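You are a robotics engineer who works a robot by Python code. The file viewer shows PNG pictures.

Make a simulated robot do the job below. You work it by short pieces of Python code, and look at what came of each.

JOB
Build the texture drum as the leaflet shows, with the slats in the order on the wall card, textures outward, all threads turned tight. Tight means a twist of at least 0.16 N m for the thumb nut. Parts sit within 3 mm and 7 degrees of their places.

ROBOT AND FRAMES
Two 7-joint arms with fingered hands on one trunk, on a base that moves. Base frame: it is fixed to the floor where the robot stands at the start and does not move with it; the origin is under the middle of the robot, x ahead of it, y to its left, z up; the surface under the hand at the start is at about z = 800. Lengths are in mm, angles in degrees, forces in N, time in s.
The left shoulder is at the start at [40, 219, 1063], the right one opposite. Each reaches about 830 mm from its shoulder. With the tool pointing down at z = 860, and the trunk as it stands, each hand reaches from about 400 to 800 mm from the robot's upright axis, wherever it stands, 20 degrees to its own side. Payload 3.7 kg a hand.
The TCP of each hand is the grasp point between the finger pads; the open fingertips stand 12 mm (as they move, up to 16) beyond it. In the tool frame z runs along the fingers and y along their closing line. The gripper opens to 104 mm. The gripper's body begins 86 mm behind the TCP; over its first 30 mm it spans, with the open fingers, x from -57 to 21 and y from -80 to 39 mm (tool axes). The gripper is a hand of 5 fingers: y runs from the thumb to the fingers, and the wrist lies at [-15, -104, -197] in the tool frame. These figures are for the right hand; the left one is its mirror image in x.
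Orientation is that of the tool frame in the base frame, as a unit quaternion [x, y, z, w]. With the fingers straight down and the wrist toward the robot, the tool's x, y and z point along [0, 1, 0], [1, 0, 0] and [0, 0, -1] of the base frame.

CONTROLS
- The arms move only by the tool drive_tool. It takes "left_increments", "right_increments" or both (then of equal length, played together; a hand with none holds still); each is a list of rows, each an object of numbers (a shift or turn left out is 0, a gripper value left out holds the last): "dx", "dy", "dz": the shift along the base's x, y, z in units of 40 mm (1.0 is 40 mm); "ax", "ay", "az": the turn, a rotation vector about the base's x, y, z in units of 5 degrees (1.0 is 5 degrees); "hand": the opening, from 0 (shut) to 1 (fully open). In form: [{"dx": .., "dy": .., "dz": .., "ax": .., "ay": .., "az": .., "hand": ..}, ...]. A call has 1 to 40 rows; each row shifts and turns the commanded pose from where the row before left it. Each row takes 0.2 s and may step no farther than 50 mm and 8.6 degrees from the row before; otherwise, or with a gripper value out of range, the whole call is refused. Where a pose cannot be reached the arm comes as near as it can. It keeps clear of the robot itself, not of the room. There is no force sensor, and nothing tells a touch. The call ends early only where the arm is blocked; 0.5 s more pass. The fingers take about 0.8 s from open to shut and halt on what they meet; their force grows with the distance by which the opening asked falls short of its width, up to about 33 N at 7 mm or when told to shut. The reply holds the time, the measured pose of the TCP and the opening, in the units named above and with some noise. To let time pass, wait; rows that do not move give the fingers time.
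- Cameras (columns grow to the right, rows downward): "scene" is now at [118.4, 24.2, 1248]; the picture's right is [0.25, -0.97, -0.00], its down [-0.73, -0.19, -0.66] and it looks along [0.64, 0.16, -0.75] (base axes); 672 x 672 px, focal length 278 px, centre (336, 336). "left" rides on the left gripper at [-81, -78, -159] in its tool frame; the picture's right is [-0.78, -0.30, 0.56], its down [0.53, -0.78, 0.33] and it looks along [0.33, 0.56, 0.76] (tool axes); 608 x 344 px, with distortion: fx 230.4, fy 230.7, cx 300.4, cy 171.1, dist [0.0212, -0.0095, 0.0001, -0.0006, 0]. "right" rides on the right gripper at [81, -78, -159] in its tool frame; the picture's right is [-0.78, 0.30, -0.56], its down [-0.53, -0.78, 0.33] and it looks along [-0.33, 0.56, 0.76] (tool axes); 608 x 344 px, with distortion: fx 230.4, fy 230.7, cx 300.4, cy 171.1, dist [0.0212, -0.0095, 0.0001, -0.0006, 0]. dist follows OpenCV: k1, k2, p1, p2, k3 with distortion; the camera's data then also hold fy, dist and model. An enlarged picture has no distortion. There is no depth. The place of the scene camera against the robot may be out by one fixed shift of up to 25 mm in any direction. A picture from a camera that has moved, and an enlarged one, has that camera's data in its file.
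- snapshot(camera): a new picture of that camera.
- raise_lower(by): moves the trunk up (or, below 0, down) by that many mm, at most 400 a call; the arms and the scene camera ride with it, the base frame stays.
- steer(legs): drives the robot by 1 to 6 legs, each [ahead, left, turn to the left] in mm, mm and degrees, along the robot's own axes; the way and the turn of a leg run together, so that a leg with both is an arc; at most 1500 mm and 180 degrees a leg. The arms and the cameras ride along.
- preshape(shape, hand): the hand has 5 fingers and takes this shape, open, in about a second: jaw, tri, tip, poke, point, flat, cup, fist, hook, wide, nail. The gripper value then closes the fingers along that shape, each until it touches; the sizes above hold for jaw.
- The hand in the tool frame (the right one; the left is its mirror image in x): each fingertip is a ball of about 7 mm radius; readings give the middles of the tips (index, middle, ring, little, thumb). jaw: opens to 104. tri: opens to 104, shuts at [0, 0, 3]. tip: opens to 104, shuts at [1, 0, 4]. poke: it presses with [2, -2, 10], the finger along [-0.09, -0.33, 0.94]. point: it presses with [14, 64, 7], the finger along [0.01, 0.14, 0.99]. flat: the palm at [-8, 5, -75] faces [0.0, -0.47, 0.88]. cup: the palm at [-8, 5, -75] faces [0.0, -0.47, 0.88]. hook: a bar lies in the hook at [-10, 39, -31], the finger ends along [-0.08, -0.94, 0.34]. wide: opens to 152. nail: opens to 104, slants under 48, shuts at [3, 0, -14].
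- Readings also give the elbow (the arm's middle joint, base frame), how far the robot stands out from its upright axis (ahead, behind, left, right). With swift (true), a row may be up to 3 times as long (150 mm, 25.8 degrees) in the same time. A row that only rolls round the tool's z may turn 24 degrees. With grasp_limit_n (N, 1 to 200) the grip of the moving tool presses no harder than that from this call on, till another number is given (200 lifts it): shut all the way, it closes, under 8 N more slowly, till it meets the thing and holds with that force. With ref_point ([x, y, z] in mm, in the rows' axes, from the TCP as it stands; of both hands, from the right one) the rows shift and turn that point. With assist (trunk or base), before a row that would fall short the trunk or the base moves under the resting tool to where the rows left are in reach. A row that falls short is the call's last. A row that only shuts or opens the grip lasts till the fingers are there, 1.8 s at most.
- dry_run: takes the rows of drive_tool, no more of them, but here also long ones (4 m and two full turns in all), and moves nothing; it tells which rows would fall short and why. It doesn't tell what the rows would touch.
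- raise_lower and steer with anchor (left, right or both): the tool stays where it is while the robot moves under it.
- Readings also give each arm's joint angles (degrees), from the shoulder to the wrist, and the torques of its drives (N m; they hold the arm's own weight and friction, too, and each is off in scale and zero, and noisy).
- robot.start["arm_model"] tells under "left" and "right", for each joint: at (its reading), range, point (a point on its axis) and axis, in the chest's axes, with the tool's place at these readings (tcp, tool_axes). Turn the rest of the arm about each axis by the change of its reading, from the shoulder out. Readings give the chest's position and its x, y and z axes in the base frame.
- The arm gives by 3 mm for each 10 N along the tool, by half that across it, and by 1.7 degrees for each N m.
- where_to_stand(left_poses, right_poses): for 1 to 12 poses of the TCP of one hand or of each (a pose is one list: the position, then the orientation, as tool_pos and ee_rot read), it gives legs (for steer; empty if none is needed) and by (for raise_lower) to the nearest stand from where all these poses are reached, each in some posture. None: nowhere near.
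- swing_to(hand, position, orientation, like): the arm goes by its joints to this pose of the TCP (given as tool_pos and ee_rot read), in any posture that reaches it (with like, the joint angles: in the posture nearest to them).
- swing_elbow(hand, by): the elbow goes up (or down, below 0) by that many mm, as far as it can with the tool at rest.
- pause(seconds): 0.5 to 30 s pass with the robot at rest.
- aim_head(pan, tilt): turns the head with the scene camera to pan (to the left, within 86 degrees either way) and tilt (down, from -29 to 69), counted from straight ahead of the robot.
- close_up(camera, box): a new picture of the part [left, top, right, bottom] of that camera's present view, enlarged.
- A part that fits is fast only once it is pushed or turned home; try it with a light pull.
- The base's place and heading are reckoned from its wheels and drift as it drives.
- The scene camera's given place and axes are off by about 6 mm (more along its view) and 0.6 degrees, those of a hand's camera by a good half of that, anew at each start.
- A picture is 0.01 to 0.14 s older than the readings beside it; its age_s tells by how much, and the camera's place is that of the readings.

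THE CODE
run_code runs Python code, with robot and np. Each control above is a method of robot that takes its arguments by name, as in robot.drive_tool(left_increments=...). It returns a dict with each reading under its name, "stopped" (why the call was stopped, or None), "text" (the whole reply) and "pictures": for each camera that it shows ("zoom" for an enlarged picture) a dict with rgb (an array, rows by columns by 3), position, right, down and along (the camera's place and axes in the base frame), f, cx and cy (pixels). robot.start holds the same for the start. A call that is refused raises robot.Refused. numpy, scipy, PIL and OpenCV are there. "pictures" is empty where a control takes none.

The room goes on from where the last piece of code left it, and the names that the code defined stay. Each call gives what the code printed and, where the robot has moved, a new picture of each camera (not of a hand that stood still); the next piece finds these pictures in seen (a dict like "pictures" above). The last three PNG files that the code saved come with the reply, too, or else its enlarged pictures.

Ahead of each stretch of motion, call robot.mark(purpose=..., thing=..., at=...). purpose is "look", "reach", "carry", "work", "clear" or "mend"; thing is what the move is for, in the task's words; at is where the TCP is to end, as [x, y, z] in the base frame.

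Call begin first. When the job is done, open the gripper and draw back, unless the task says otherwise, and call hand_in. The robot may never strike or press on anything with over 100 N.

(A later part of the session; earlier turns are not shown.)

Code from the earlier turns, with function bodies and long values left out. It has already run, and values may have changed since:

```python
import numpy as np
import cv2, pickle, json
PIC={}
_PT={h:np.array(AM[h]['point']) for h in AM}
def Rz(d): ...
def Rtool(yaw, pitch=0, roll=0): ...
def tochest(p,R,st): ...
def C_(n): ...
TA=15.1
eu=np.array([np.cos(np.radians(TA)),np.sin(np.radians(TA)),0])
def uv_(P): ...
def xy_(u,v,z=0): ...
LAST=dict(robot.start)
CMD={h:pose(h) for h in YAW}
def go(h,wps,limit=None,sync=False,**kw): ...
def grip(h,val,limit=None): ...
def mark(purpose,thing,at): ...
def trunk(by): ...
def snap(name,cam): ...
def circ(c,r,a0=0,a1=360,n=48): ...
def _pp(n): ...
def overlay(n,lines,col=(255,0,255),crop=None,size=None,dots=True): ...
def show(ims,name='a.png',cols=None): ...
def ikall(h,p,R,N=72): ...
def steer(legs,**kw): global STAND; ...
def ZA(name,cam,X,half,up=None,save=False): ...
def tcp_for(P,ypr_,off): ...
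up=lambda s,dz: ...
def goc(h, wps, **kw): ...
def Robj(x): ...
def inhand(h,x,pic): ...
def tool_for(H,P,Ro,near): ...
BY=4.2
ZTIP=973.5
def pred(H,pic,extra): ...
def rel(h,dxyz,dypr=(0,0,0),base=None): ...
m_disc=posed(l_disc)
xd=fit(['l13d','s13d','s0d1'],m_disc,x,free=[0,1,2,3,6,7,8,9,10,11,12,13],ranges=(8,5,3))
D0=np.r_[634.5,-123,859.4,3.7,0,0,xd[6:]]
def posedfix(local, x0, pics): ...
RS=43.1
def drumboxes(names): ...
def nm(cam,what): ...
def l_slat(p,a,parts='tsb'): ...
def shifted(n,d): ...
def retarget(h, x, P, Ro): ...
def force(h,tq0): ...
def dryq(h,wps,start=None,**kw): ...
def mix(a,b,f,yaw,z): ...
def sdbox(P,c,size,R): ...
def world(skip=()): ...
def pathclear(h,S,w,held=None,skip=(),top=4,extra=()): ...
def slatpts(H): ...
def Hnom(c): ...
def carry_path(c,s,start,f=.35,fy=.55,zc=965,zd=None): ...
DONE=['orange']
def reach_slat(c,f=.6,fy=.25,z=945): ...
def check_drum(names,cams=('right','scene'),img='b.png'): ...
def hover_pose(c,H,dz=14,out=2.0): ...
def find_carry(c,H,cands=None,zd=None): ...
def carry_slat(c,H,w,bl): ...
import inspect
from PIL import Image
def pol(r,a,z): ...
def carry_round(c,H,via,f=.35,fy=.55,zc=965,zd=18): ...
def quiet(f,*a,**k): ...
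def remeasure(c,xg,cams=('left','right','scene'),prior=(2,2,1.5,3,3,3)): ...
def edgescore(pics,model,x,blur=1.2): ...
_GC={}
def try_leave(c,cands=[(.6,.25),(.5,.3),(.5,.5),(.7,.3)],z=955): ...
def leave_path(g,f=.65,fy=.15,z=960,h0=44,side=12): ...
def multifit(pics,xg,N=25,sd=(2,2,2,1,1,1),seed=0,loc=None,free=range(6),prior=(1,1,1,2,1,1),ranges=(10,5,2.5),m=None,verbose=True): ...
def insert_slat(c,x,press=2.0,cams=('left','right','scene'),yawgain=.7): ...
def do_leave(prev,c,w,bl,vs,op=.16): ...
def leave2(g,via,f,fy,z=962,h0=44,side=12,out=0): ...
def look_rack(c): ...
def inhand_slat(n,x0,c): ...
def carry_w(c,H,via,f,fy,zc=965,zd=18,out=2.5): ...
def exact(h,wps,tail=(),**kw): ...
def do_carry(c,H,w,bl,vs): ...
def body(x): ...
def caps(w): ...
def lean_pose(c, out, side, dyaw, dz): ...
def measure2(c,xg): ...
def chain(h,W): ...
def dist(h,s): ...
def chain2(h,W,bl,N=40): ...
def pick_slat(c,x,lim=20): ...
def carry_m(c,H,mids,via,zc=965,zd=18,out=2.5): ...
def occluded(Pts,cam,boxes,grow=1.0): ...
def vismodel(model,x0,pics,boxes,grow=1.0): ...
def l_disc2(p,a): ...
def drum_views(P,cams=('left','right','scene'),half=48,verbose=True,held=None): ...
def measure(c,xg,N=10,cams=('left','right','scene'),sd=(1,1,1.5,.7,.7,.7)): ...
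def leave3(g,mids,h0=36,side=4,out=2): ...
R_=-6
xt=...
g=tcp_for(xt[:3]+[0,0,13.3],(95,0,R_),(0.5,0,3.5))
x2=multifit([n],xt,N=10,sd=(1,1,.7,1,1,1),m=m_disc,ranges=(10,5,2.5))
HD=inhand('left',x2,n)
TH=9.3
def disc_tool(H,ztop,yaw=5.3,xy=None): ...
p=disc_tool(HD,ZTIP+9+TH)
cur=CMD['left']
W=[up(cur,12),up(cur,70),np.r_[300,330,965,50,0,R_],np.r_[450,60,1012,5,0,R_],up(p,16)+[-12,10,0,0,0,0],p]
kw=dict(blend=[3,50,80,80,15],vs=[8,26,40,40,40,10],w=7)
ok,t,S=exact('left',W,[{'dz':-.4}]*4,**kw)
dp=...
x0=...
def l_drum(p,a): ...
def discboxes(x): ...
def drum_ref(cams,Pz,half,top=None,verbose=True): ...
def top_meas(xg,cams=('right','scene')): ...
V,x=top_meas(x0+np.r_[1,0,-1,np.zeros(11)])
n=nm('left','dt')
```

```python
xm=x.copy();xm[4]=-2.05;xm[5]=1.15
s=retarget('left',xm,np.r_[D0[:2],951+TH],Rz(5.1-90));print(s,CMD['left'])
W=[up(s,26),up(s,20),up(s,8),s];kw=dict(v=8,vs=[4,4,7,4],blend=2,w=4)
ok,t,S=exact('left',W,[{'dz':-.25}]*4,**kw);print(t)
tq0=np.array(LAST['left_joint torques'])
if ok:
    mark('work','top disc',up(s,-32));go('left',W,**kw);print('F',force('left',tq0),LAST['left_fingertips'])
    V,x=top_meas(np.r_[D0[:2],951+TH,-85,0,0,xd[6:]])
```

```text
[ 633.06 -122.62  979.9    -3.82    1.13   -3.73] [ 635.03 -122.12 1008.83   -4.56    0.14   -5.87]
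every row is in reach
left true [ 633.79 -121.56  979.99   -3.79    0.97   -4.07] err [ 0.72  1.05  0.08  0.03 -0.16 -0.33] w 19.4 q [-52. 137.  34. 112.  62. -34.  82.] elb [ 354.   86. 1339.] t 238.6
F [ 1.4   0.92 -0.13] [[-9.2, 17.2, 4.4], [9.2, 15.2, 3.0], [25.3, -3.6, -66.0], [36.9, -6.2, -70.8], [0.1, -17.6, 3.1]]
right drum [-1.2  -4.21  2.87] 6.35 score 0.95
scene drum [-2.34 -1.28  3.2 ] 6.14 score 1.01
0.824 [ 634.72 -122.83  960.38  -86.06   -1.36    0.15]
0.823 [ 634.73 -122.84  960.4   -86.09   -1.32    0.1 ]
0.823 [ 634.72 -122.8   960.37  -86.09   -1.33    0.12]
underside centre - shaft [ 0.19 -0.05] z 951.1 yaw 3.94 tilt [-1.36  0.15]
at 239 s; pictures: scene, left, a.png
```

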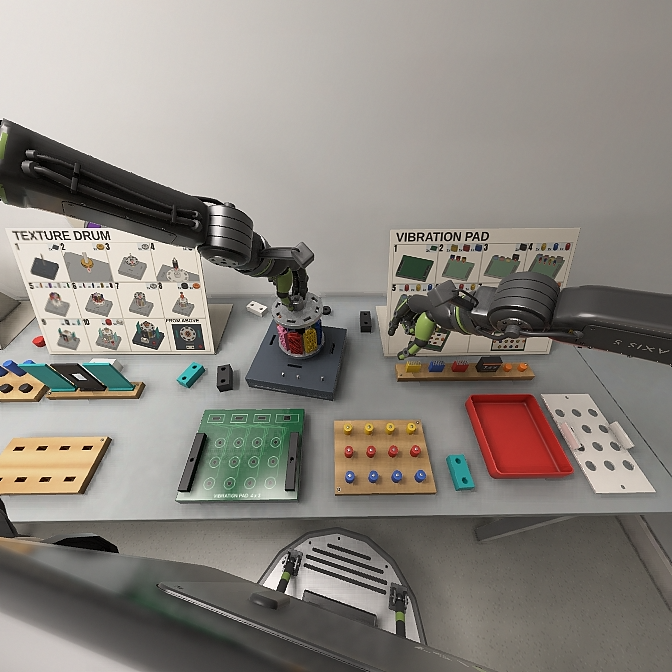

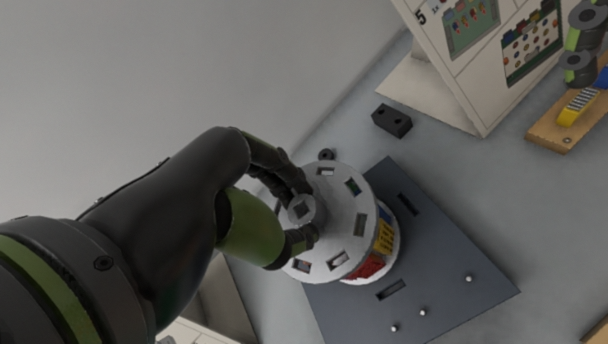

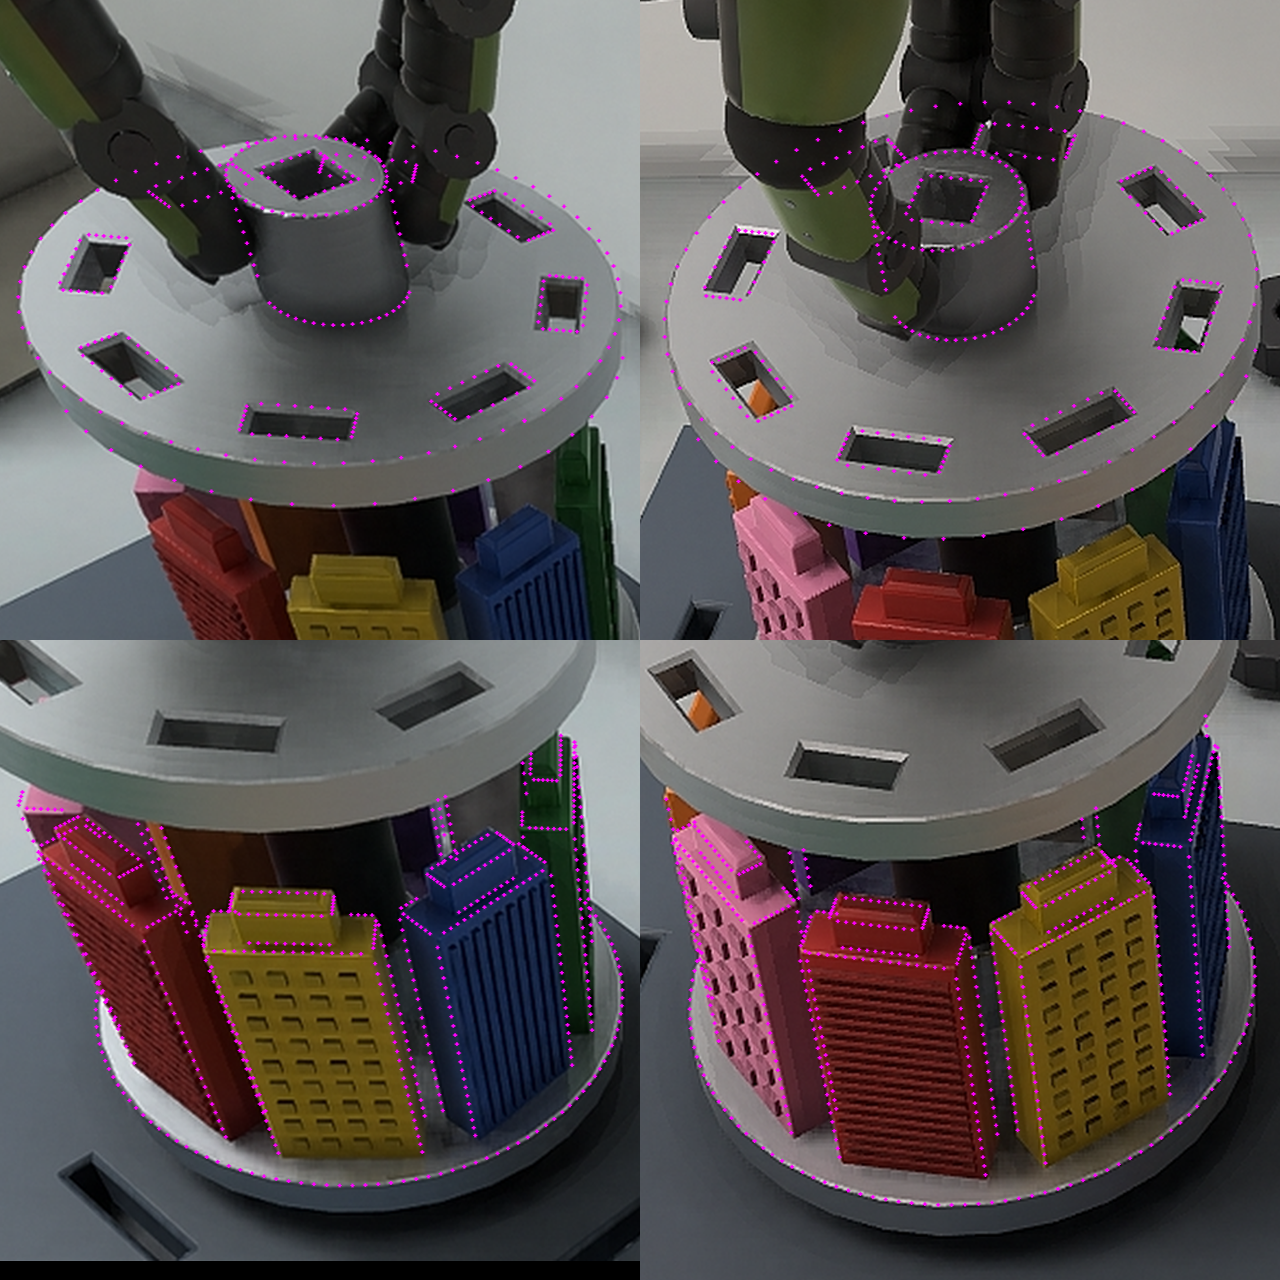

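```python
xm=x.copy();xm[4]*=.75
s=retarget('left',xm,np.r_[D0[:2],929+TH],Rz(5.9-90));print(s,CMD['left'])
W=[s];kw=dict(v=6,w=4)
ok,t,S=exact('left',W,[{'dz':-.1}]*4,**kw);print(t)
if ok:
    go('left',W,**kw);print('F',force('left',tq0),LAST['left_fingertips'])
    V,x=top_meas(np.r_[D0[:2],929+TH,-84,0,0,xd[6:]])
```

```text
[ 632.8  -123.19  957.82   -1.88    1.21   -2.71] [ 633.06 -122.62  979.9    -3.82    1.13   -3.73]
every row is in reach
left true [ 633.84 -122.49  958.78   -2.11    1.1    -2.94] err [ 1.04  0.71  0.96 -0.22 -0.1  -0.23] w 19.4 q [-56. 138.  35. 112.  55. -37.  88.] elb [ 363.   86. 1324.] t 239.8
F [ 8.22  0.21 -3.23] [[-9.2, 17.2, 4.4], [9.2, 15.2, 3.0], [25.3, -3.6, -66.0], [36.9, -6.2, -70.8], [1.0, -17.8, 1.6]]
right drum [-0.99 -2.77  5.34] 6.64 score 1.04
scene drum [-2.38 -1.32  3.27] 6.0 score 1.04
0.899 [ 634.74 -122.28  938.44  -84.82   -0.35   -0.01]
0.897 [ 634.78 -122.31  938.46  -84.85   -0.34   -0.04]
0.897 [ 634.75 -122.33  938.43  -84.83   -0.36    0.02]
underside centre - shaft [0.24 0.66] z 929.1 yaw 5.18 tilt [-0.35 -0.01]
at 240 s; pictures: scene, left, a.png
```

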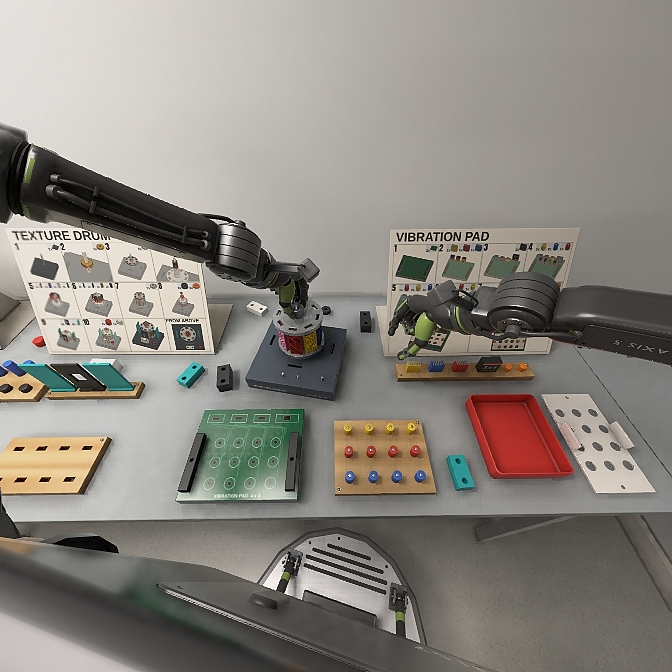

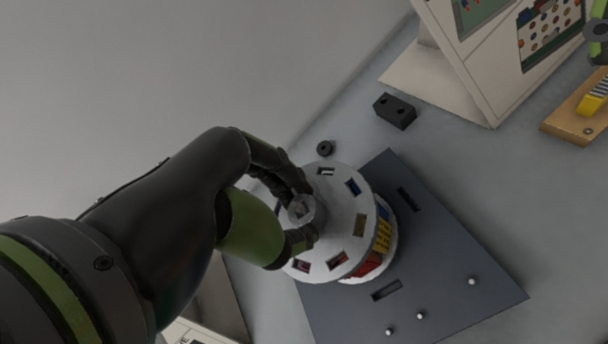

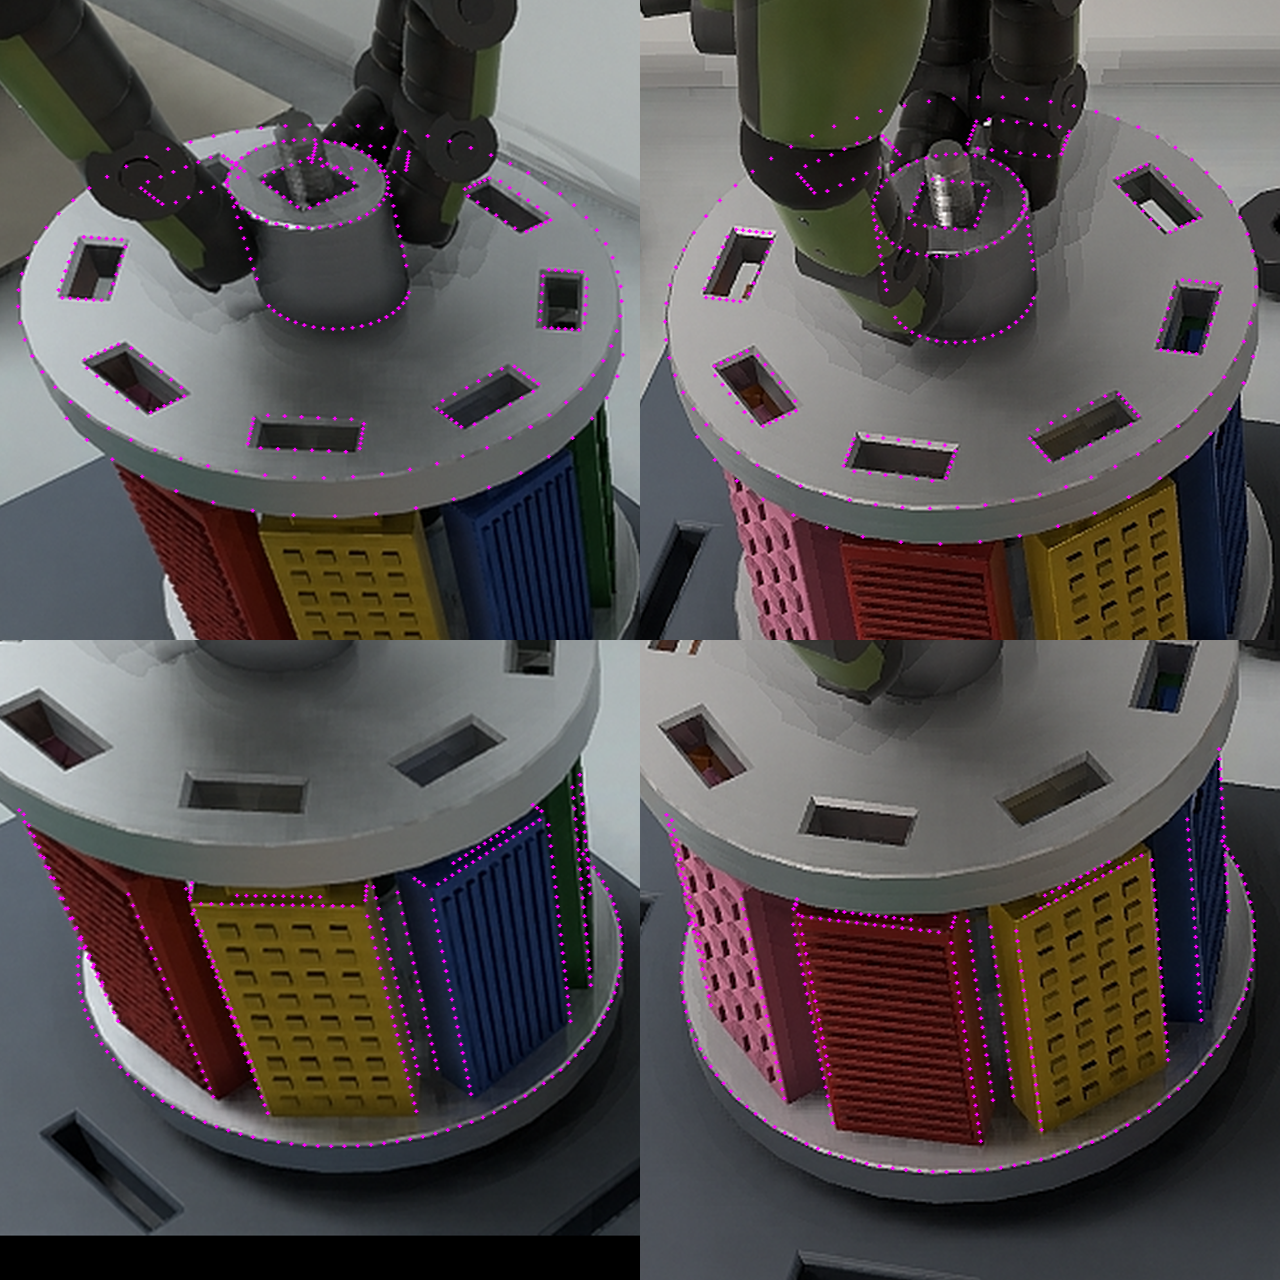

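```python
s=rel('left',[0,-.3,-12.5],[.8,0,0]);tq0=np.array(LAST['left_joint torques'])
W=[rel('left',[0,-.3,-2],[.8,0,0]),s];kw=dict(v=3,w=4,blend=1)
ok,t,S=exact('left',W,**kw);print(t)
if ok:
    go('left',W,**kw);print('F',force('left',tq0),LAST['left_fingertips'])
    V,x=top_meas(np.r_[D0[:2],919.4+TH,-84,0,0,xd[6:]])
```

```text
every row is in reach
left true [ 634.7  -122.68  947.74   -1.52    1.34   -2.84] err [ 1.89  0.82  2.43 -0.44  0.13 -0.14] w 19.4 q [-59. 138.  36. 112.  52. -38.  91.] elb [ 369.   86. 1315.] t 241.0
F [2.14 1.38 0.46] [[-7.8, 17.3, 4.7], [9.2, 15.2, 3.0], [25.3, -3.6, -66.0], [36.9, -6.2, -70.8], [1.0, -17.8, 1.6]]
right drum [-0.8  -2.23  4.3 ] 5.12 score 1.06
scene drum [-2.   -1.31  2.1 ] 4.56 score 1.09
0.911 [ 634.71 -122.83  928.6   -84.89   -0.44    0.02]
0.909 [ 634.66 -122.8   928.57  -84.85   -0.5     0.05]
0.909 [ 634.71 -122.86  928.66  -84.94   -0.36   -0.1 ]
underside centre - shaft [0.2 0.1] z 919.3 yaw 5.11 tilt [-0.44  0.02]
at 241 s; pictures: scene, left, a.png
```

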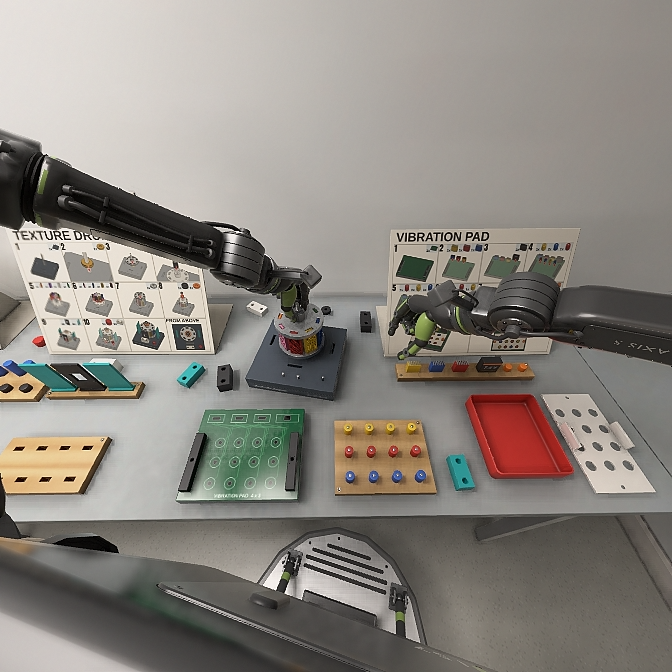

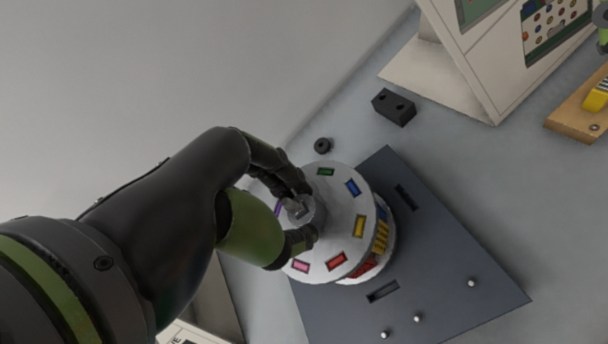

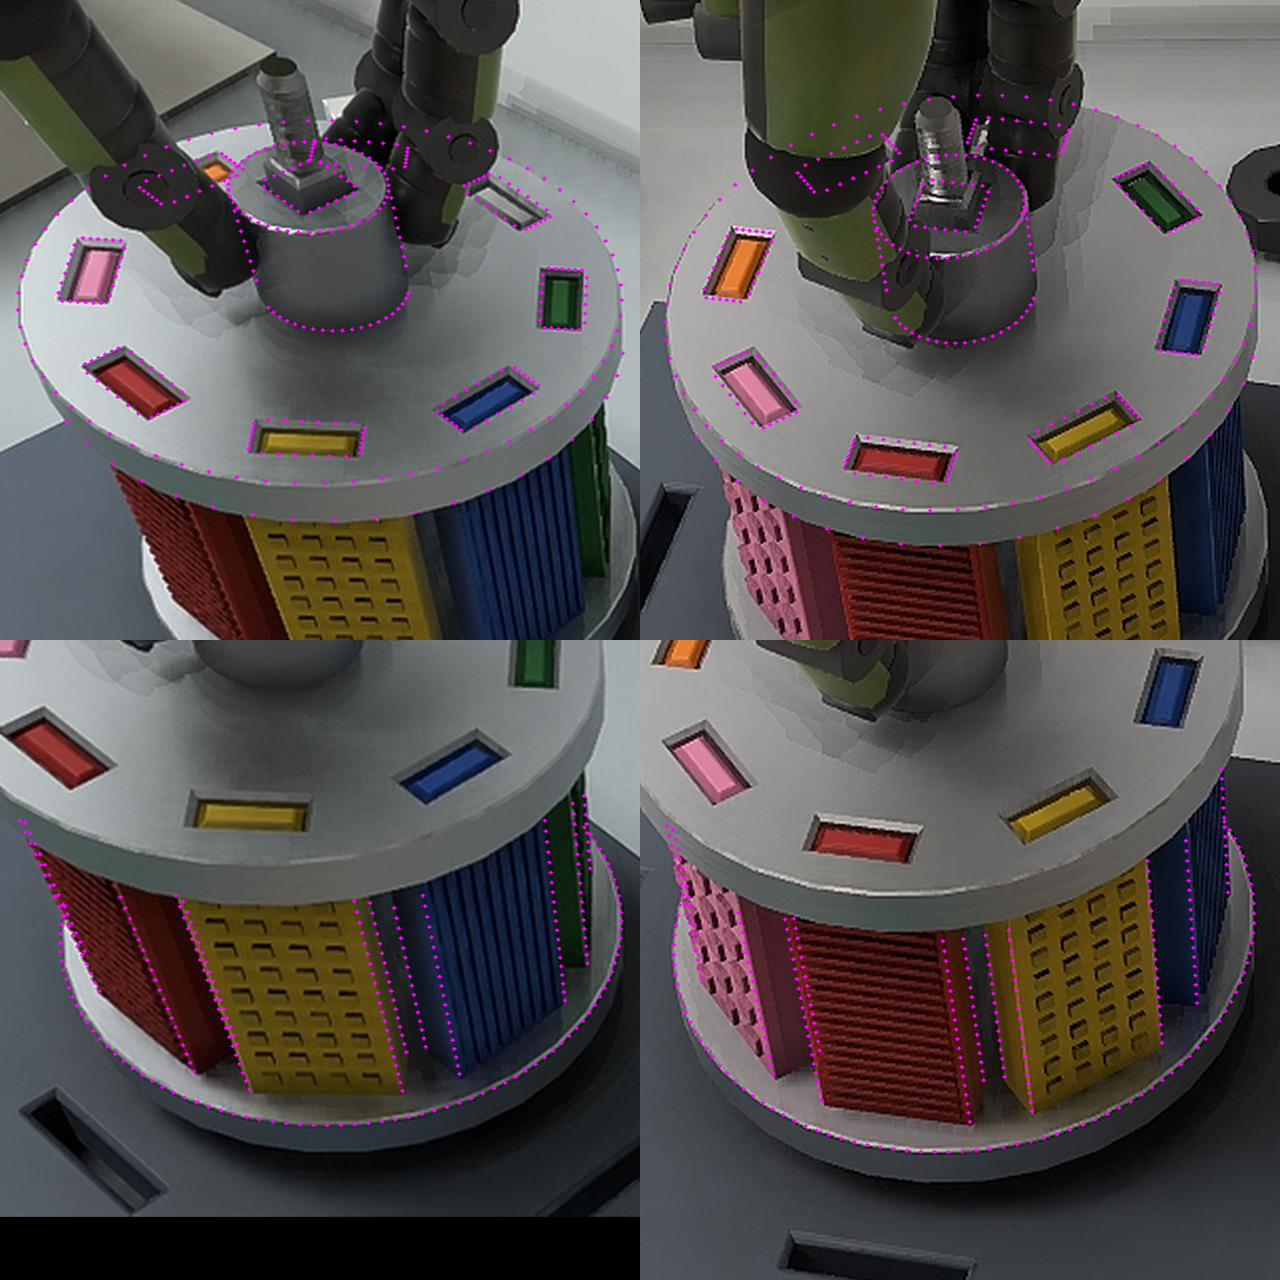

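```python
tq0=np.array(LAST['left_joint torques']);xprev=x.copy()
go('left',[rel('left',[0,0,-3])],v=3);print('F',force('left',tq0),LAST['left_fingertips'])
V,x=top_meas(np.r_[D0[:2],919.4+TH,-85,0,0,xd[6:]])
```

```text
left true [ 634.31 -122.92  947.05   -1.52    1.42   -2.93] err [ 1.51  0.57  4.73 -0.44  0.21 -0.22] w 19.9 q [-59. 138.  36. 111.  52. -37.  91.] elb [ 367.   86. 1312.] t 241.3
F [-3.92  1.54  7.74] [[-7.8, 17.3, 4.7], [9.2, 15.2, 3.0], [25.3, -3.6, -66.0], [36.9, -6.2, -70.8], [1.0, -17.8, 1.6]]
right drum [-0.98 -2.39  1.95] 5.07 score 1.08
scene drum [-2.11 -1.25  2.2 ] 4.56 score 1.09
0.933 [ 634.67 -122.88  928.7   -84.95   -0.42    0.03]
0.932 [ 634.68 -122.86  928.62  -84.91   -0.48    0.13]
0.93 [ 634.73 -122.86  928.65  -84.96   -0.42    0.05]
underside centre - shaft [0.16 0.05] z 919.4 yaw 5.05 tilt [-0.42  0.03]
at 241 s; pictures: scene, a.png
```

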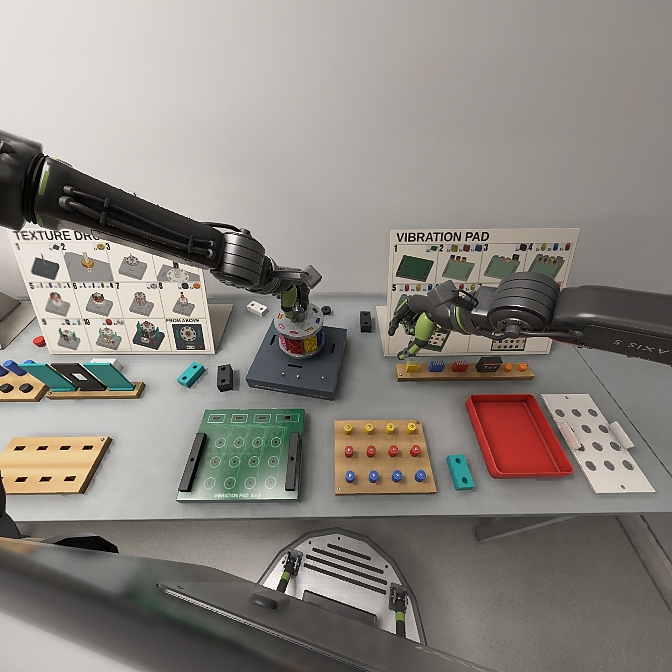

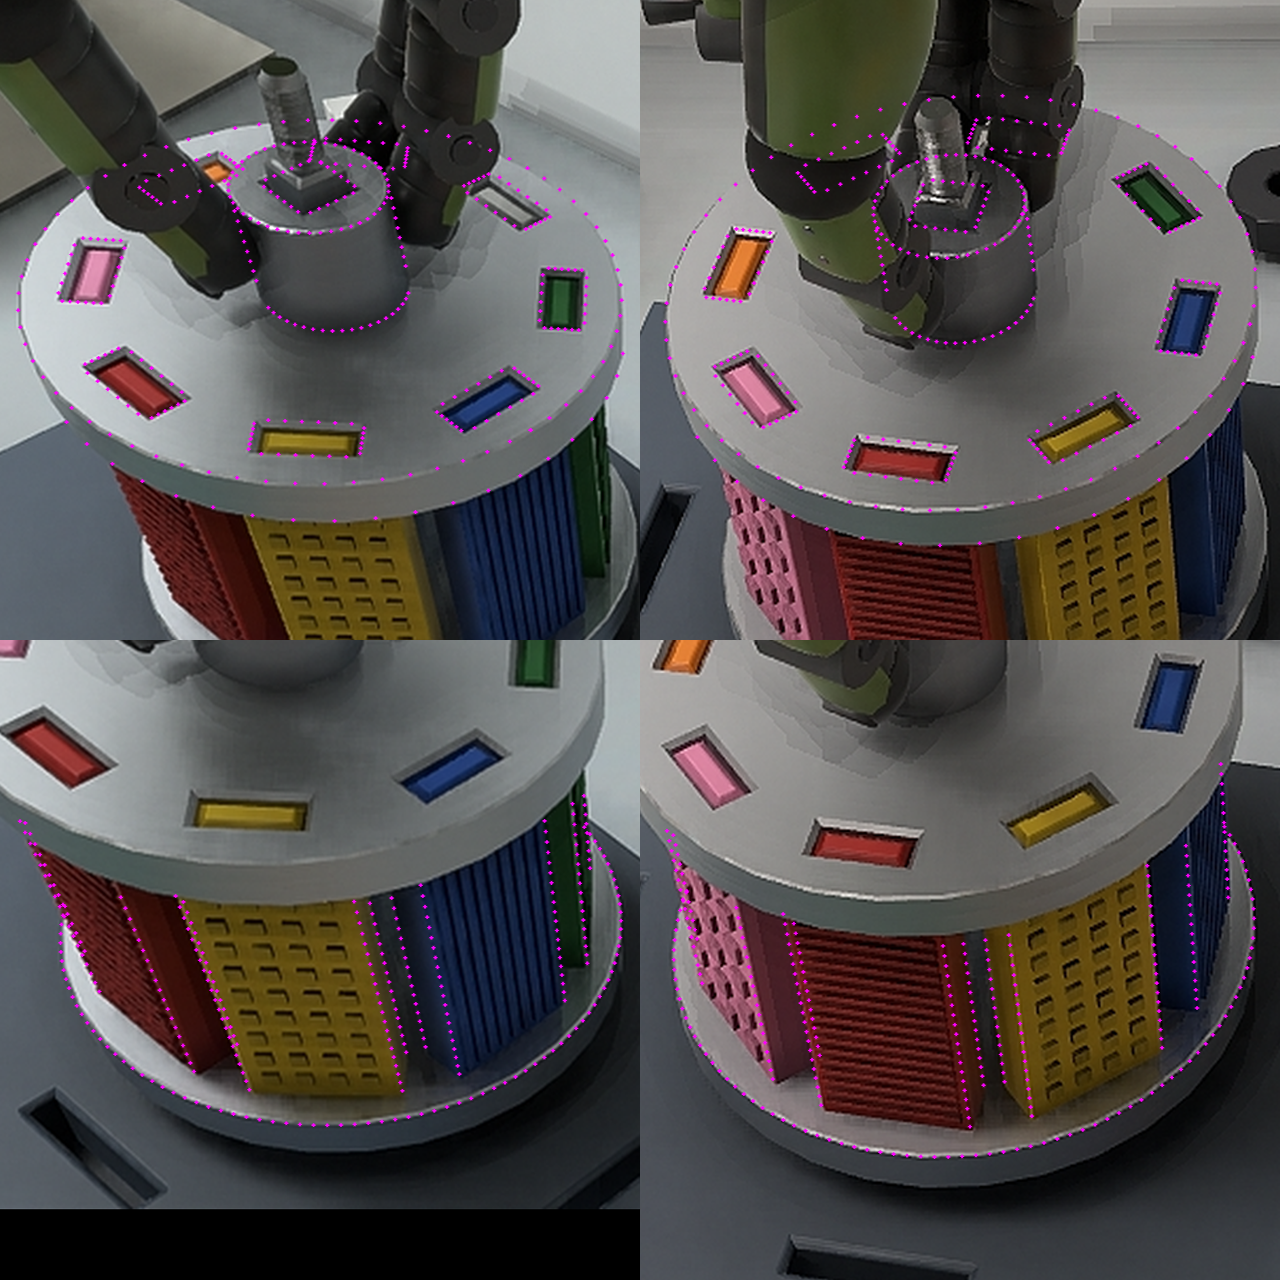

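```python
print({k:v for k,v in LAST.items() if k not in('text','pictures') and 'finger' not in k})
r=robot.close_up(camera='scene',box=[0,335,160,415]);a=r['pictures']['zoom']['rgb'];print(a.shape)
r=robot.close_up(camera='scene',box=[25,255,225,365]);b=r['pictures']['zoom']['rgb'];print(b.shape)
Image.fromarray(cv2.resize(a,None,fx=2,fy=2,interpolation=cv2.INTER_CUBIC)).save('a.png');Image.fromarray(cv2.resize(b,None,fx=2.4,fy=2.4,interpolation=cv2.INTER_CUBIC)).save('b.png')
print([k for k in PIC if not any(ch.isdigit() for ch in k[-1:])][:80],len(PIC))
```

```text
{'stopped': None, 't': 241.3, 'left_tool_pos': [636.0, -122.3, 946.9], 'left_ee_rot': [0.717, 0.697, -0.009, 0.028], 'left_width': 19.9, 'left_shape': 'tri', 'left_joint angles': [-58.9, 138.0, 36.1, 111.4, 51.9, -37.4, 90.8], 'left_joint torques': [7.38, 3.73, 4.05, 0.76, 0.01, 1.02, -0.08], 'left_elbow': [367.3, 85.7, 1311.6], 'right_tool_pos': [591.7, -342.3, 962.9], 'right_ee_rot': [0.526, 0.823, 0.117, -0.18], 'right_width': 44.6, 'right_shape': 'tip', 'right_joint angles': [91.9, 37.7, -104.8, 107.0, -111.5, 35.3, -115.6], 'right_joint torques': [13.61, -0.46, 5.73, 0.43, -0.29, -0.86, 0.01], 'right_elbow': [418.8, -733.8, 1206.6], "left joints allow a turn about the tool's z of": [30.0, -40.0], 'trunk travel left (down, up)': [-438.0, 33.0], 'robot x, y, heading': [111.9, -336.2, 0.2], 'stands out': [578.0, 316.0, 502.0, 465.0], 'chest position': [115.7, -336.8, 1200.9], 'chest axes': [[1.0, 0.0024, -0.0021], [-0.0024, 1.0, -0.0008], [0.0021, 0.0008, 1.0]], 'head pan, tilt': [14.3, 48.5]}
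(672, 672, 3)
(672, 672, 3)
['r0base', 'l0base', 's0base', 'l0card', 's0card', 's0r', 'l0b', 'r0b', 's0b', 's0slat', 's0plate', 'r1b', 'l1b', 's1b', 'l2card', 'tmp', 's2lf', 's2left', 'l2wb', 's2hand', 's3hand', 's3handr', 's4hand', 'r4base', 'l4d', 'ref_lf', 'ref_pcb', 'v4l', 'v4r', 'v5s', 'v5l', 'v5r', 's5base', 'r5base', 'l5base', 'ref_v', 's5w', 's5sp', 'l5w', 'l5sp', 's5f', 'r5f', 's5fl', 'r6w', 'l6w', 's6w', 's6base', 'r6base', 'r7w', 's7w', 'r8w', 'l8w', 's8w', 'r8base', 'r9w', 'r10w', 'l10w', 's10w', 'r11w', 'l11w', 's11w', 'r11b', 's11b', 'l11b', 'r12w', 'l12w', 'r13w', 'l13w', 'l13d', 's13d', 'l14d', 's14b', 'r14b', 'l15d', 's15d', 'l16d', 's16d', 'r16d', 'l16b', 's16b'] 372
at 241 s; pictures: a.png, b.png
```

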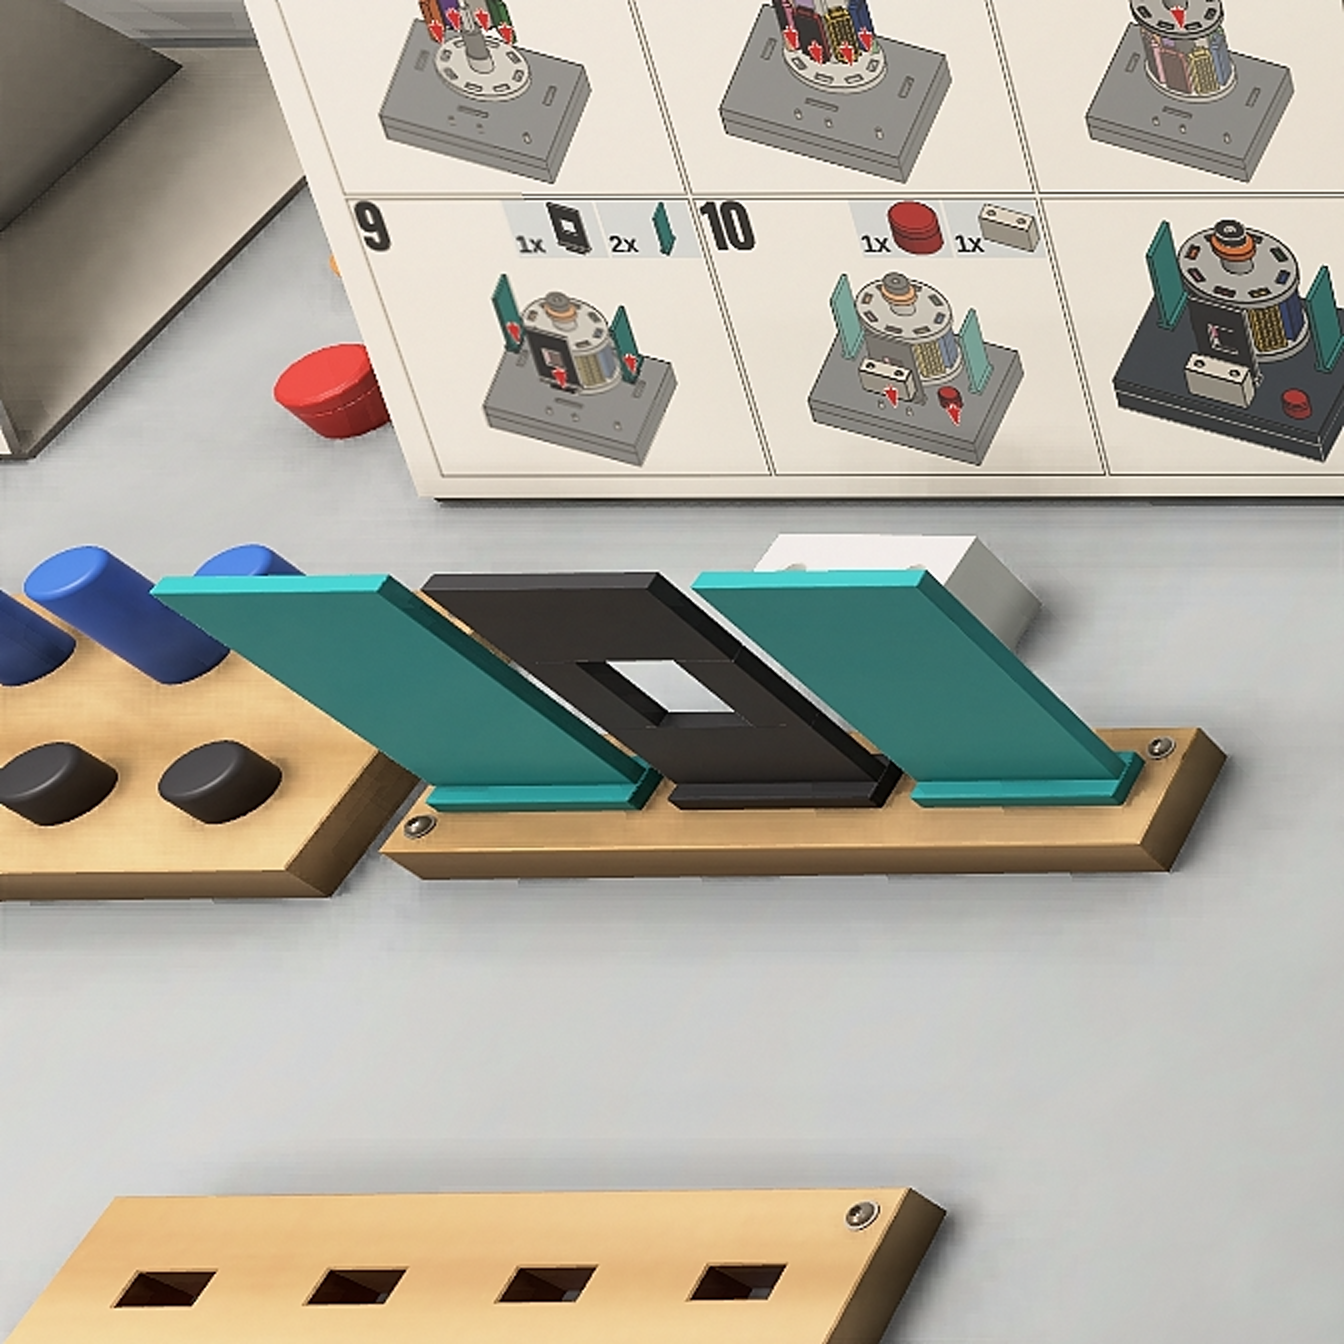

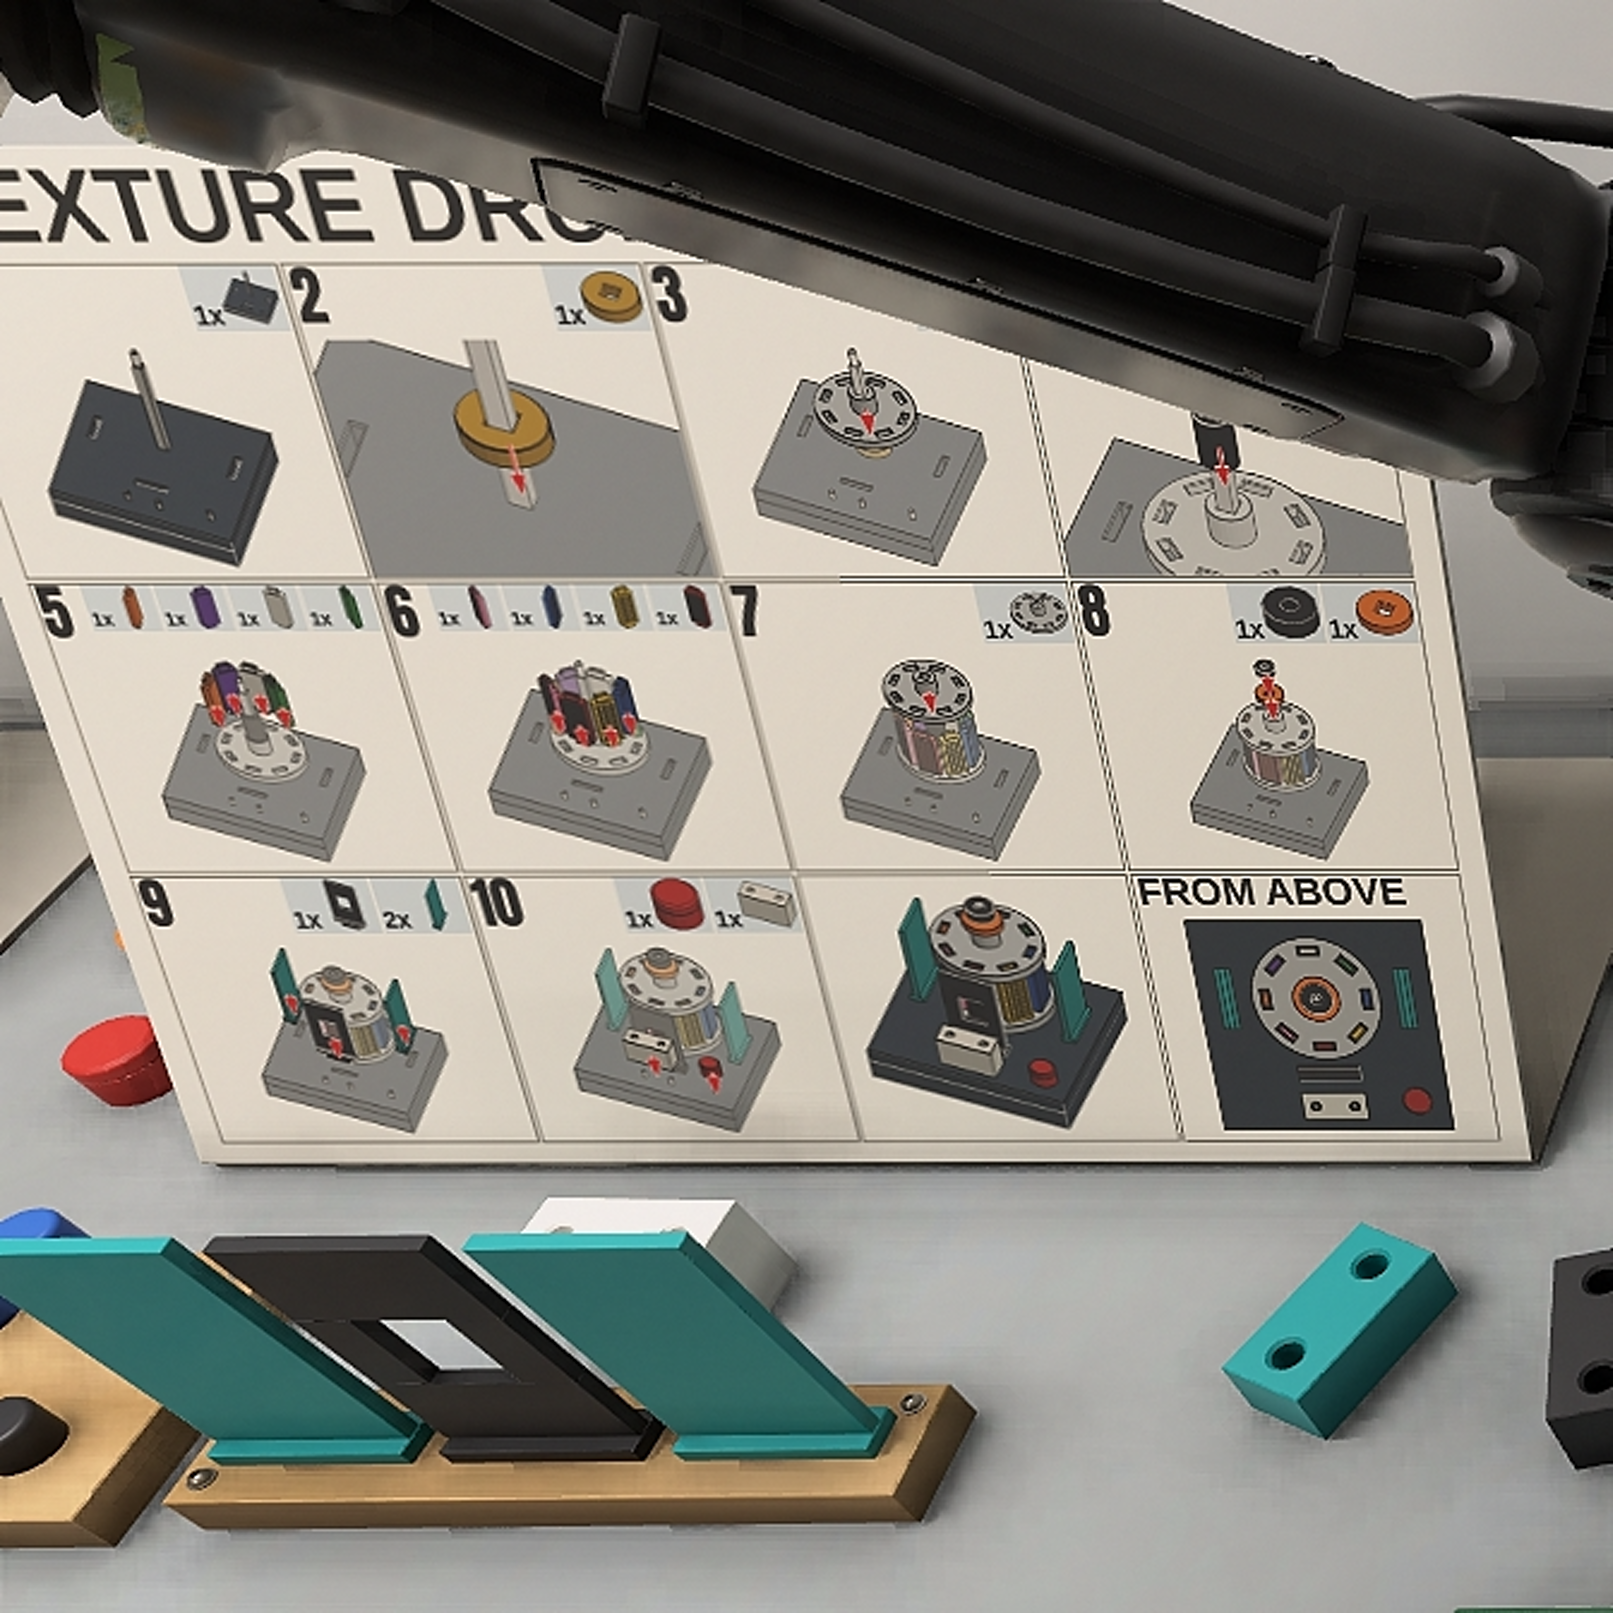

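```python
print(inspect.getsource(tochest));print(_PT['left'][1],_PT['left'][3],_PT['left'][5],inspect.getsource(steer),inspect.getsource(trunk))
print('robot uv',uv_([*LAST['robot x, y, heading'][:2],0]),'shaft',uv_(D0[:3]))
Sx=D0[:3].copy();BYu=BY
def bp(a,l,z):return np.r_[D0[:2]+(Rz(BY)@[a,l,0])[:2],z]
TASK={'washer':('left',xy_(683,437,803),[TA-20,TA-10,TA,TA+10],0),
 'wplace':('left',bp(0,0,957),[-45,-30,-15,0,15],0),
 'knob':('left',xy_(616,409,812),[TA-20,TA,TA+20],-10),
 'kplace':('left',bp(-92,-72,852),[-40,-20,0,20],-10),
 'nut':('right',xy_(732,-338,810),[TA-20,TA,TA+20],0),
 'gL':('left',xy_(470,256,905),[TA],-10),'gLp':('left',bp(0,76,930),[-86],0),
 'gR':('right',xy_(470,113,905),[TA],10),'gRp':('right',bp(0,-76,930),[94],0),
 'win':('left',xy_(470,185,903),[TA-90],15),'winp':('left',bp(-67.5,0,928),[-86],15),
 'blk':('left',xy_(528,191,822),[TA-90],35),'blkp':('left',bp(-98,0,862),[-86],35)}
def ev(u0,v0,hd,zc,det=False):
    p=xy_(u0,v0,0);st=(p[0]+3.8,p[1]-.6,hd,zc);o={}
    for k,(h,P_,ys,ro) in TASK.items():
        best=(-9,0,0)
        for y_ in ys:
            Q,M,E,d=ikall(h,*tochest(P_,Rtool(y_,0,ro),st),N=36)
            m=M.max() if len(M) else -1
            if m>best[0]:best=(m,y_,d)
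        o[k]=best
    return o
for zc in(1200,1130):
  for u0 in(30,70):
    for v0 in(-130,-80,-30):
      for hd in(15,):
        o=ev(u0,v0,hd,zc);print(zc,u0,v0,hd,' '.join(f'{k}:{v[0]:.0f}/{v[2]:.0f}' for k,v in o.items()))
```

```text
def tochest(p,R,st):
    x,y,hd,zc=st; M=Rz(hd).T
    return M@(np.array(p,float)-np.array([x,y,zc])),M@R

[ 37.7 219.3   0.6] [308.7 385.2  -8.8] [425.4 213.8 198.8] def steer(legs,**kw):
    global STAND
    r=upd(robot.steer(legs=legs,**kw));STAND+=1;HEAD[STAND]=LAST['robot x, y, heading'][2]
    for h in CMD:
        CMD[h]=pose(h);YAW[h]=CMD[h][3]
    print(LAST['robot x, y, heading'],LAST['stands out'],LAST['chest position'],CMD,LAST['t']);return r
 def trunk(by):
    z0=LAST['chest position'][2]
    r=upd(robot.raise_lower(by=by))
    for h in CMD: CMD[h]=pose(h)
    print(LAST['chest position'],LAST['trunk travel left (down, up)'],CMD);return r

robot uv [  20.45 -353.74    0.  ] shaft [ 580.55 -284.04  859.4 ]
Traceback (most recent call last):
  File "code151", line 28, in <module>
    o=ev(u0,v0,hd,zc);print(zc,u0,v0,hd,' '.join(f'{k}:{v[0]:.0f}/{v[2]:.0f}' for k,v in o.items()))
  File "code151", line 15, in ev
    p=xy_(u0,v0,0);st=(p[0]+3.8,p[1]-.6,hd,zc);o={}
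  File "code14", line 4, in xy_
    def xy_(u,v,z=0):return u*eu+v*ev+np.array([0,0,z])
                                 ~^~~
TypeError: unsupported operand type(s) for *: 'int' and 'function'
at 241 s; pictures: none, as the robot has not moved
```

```python
ev=np.array([-eu[1],eu[0],0.]);print(eu,ev,uv_(D0[:3]),xy_(470,185,0))
def evstand(u0,v0,hd,zc):
    p=xy_(u0,v0,0);st=(p[0]+3.8,p[1]-.6,hd,zc);o={}
    for k,(h,P_,ys,ro) in TASK.items():
        best=(-9,0,0)
        for y_ in ys:
            Q,M,E,d=ikall(h,*tochest(P_,Rtool(y_,0,ro),st),N=36)
            m=M.max() if len(M) else -1
            if m>best[0]:best=(m,y_,d)
        o[k]=best
    return o
for zc in(1200,1130):
  for u0 in(30,70):
    for v0 in(-130,-80,-30):
      for hd in(15,):
        o=evstand(u0,v0,hd,zc);print(zc,u0,v0,hd,' '.join(f'{k}:{v[0]:.0f}/{v[2]:.0f}' for k,v in o.items()))
```

```text
[0.97 0.26 0.  ] [-0.26  0.97  0.  ] [ 580.55 -284.04  859.4 ] [405.58 301.05   0.  ]
1200 30 -130 15 washer:-1/684 wplace:22/532 knob:44/577 kplace:20/520 nut:36/589 gL:33/380 gLp:19/597 gR:4/519 gRp:51/508 win:45/427 winp:30/501 blk:54/462 blkp:37/440
1200 30 -80 15 washer:-1/656 wplace:12/561 knob:57/550 kplace:10/551 nut:35/591 gL:27/354 gLp:-1/615 gR:14/480 gRp:50/522 win:40/406 winp:21/527 blk:49/441 blkp:28/468
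1200 30 -30 15 washer:30/597 wplace:-1/602 knob:67/526 kplace:-1/585 nut:33/594 gL:22/333 gLp:-1/637 gR:23/443 gRp:44/540 win:36/390 winp:11/557 blk:45/426 blkp:19/500
1200 70 -130 15 washer:-1/654 wplace:26/512 knob:58/548 kplace:22/491 nut:51/552 gL:26/350 gLp:29/559 gR:4/497 gRp:52/470 win:37/394 winp:33/467 blk:46/431 blkp:38/410
1200 70 -80 15 washer:38/587 wplace:17/540 knob:69/519 kplace:13/524 nut:56/554 gL:20/321 gLp:19/579 gR:13/457 gRp:52/484 win:31/370 winp:24/495 blk:41/410 blkp:29/440
1200 70 -30 15 washer:51/564 wplace:6/571 knob:69/521 kplace:2/560 nut:54/557 gL:15/298 gLp:7/602 gR:22/418 gRp:48/503 win:27/353 winp:14/527 blk:36/393 blkp:20/474
1130 30 -130 15 washer:-1/667 wplace:22/544 knob:54/557 kplace:22/503 nut:47/570 gL:30/367 gLp:21/592 gR:4/510 gRp:48/503 win:42/416 winp:31/494 blk:47/434 blkp:38/418
1130 30 -80 15 washer:27/600 wplace:12/559 knob:66/529 kplace:12/535 nut:47/572 gL:24/340 gLp:6/611 gR:14/470 gRp:45/517 win:37/394 winp:22/521 blk:41/413 blkp:29/447
1130 30 -30 15 washer:44/577 wplace:0/591 knob:68/504 kplace:1/570 nut:45/575 gL:19/318 gLp:-1/632 gR:23/432 gRp:39/535 win:33/377 winp:12/552 blk:37/396 blkp:20/480
1130 70 -130 15 washer:32/595 wplace:26/510 knob:66/527 kplace:23/473 nut:56/544 gL:23/336 gLp:30/554 gR:4/488 gRp:48/464 win:34/381 winp:33/460 blk:39/402 blkp:35/387
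1130 70 -80 15 washer:49/567 wplace:17/539 knob:66/528 kplace:14/507 nut:60/534 gL:16/306 gLp:20/574 gR:13/446 gRp:47/479 win:28/357 winp:24/489 blk:33/379 blkp:29/418
1130 70 -30 15 washer:60/543 wplace:6/570 knob:66/499 kplace:4/544 nut:61/541 gL:11/282 gLp:9/597 gR:22/406 gRp:43/498 win:24/339 winp:15/521 blk:29/361 blkp:20/454
at 241 s; pictures: none, as the robot has not moved
```

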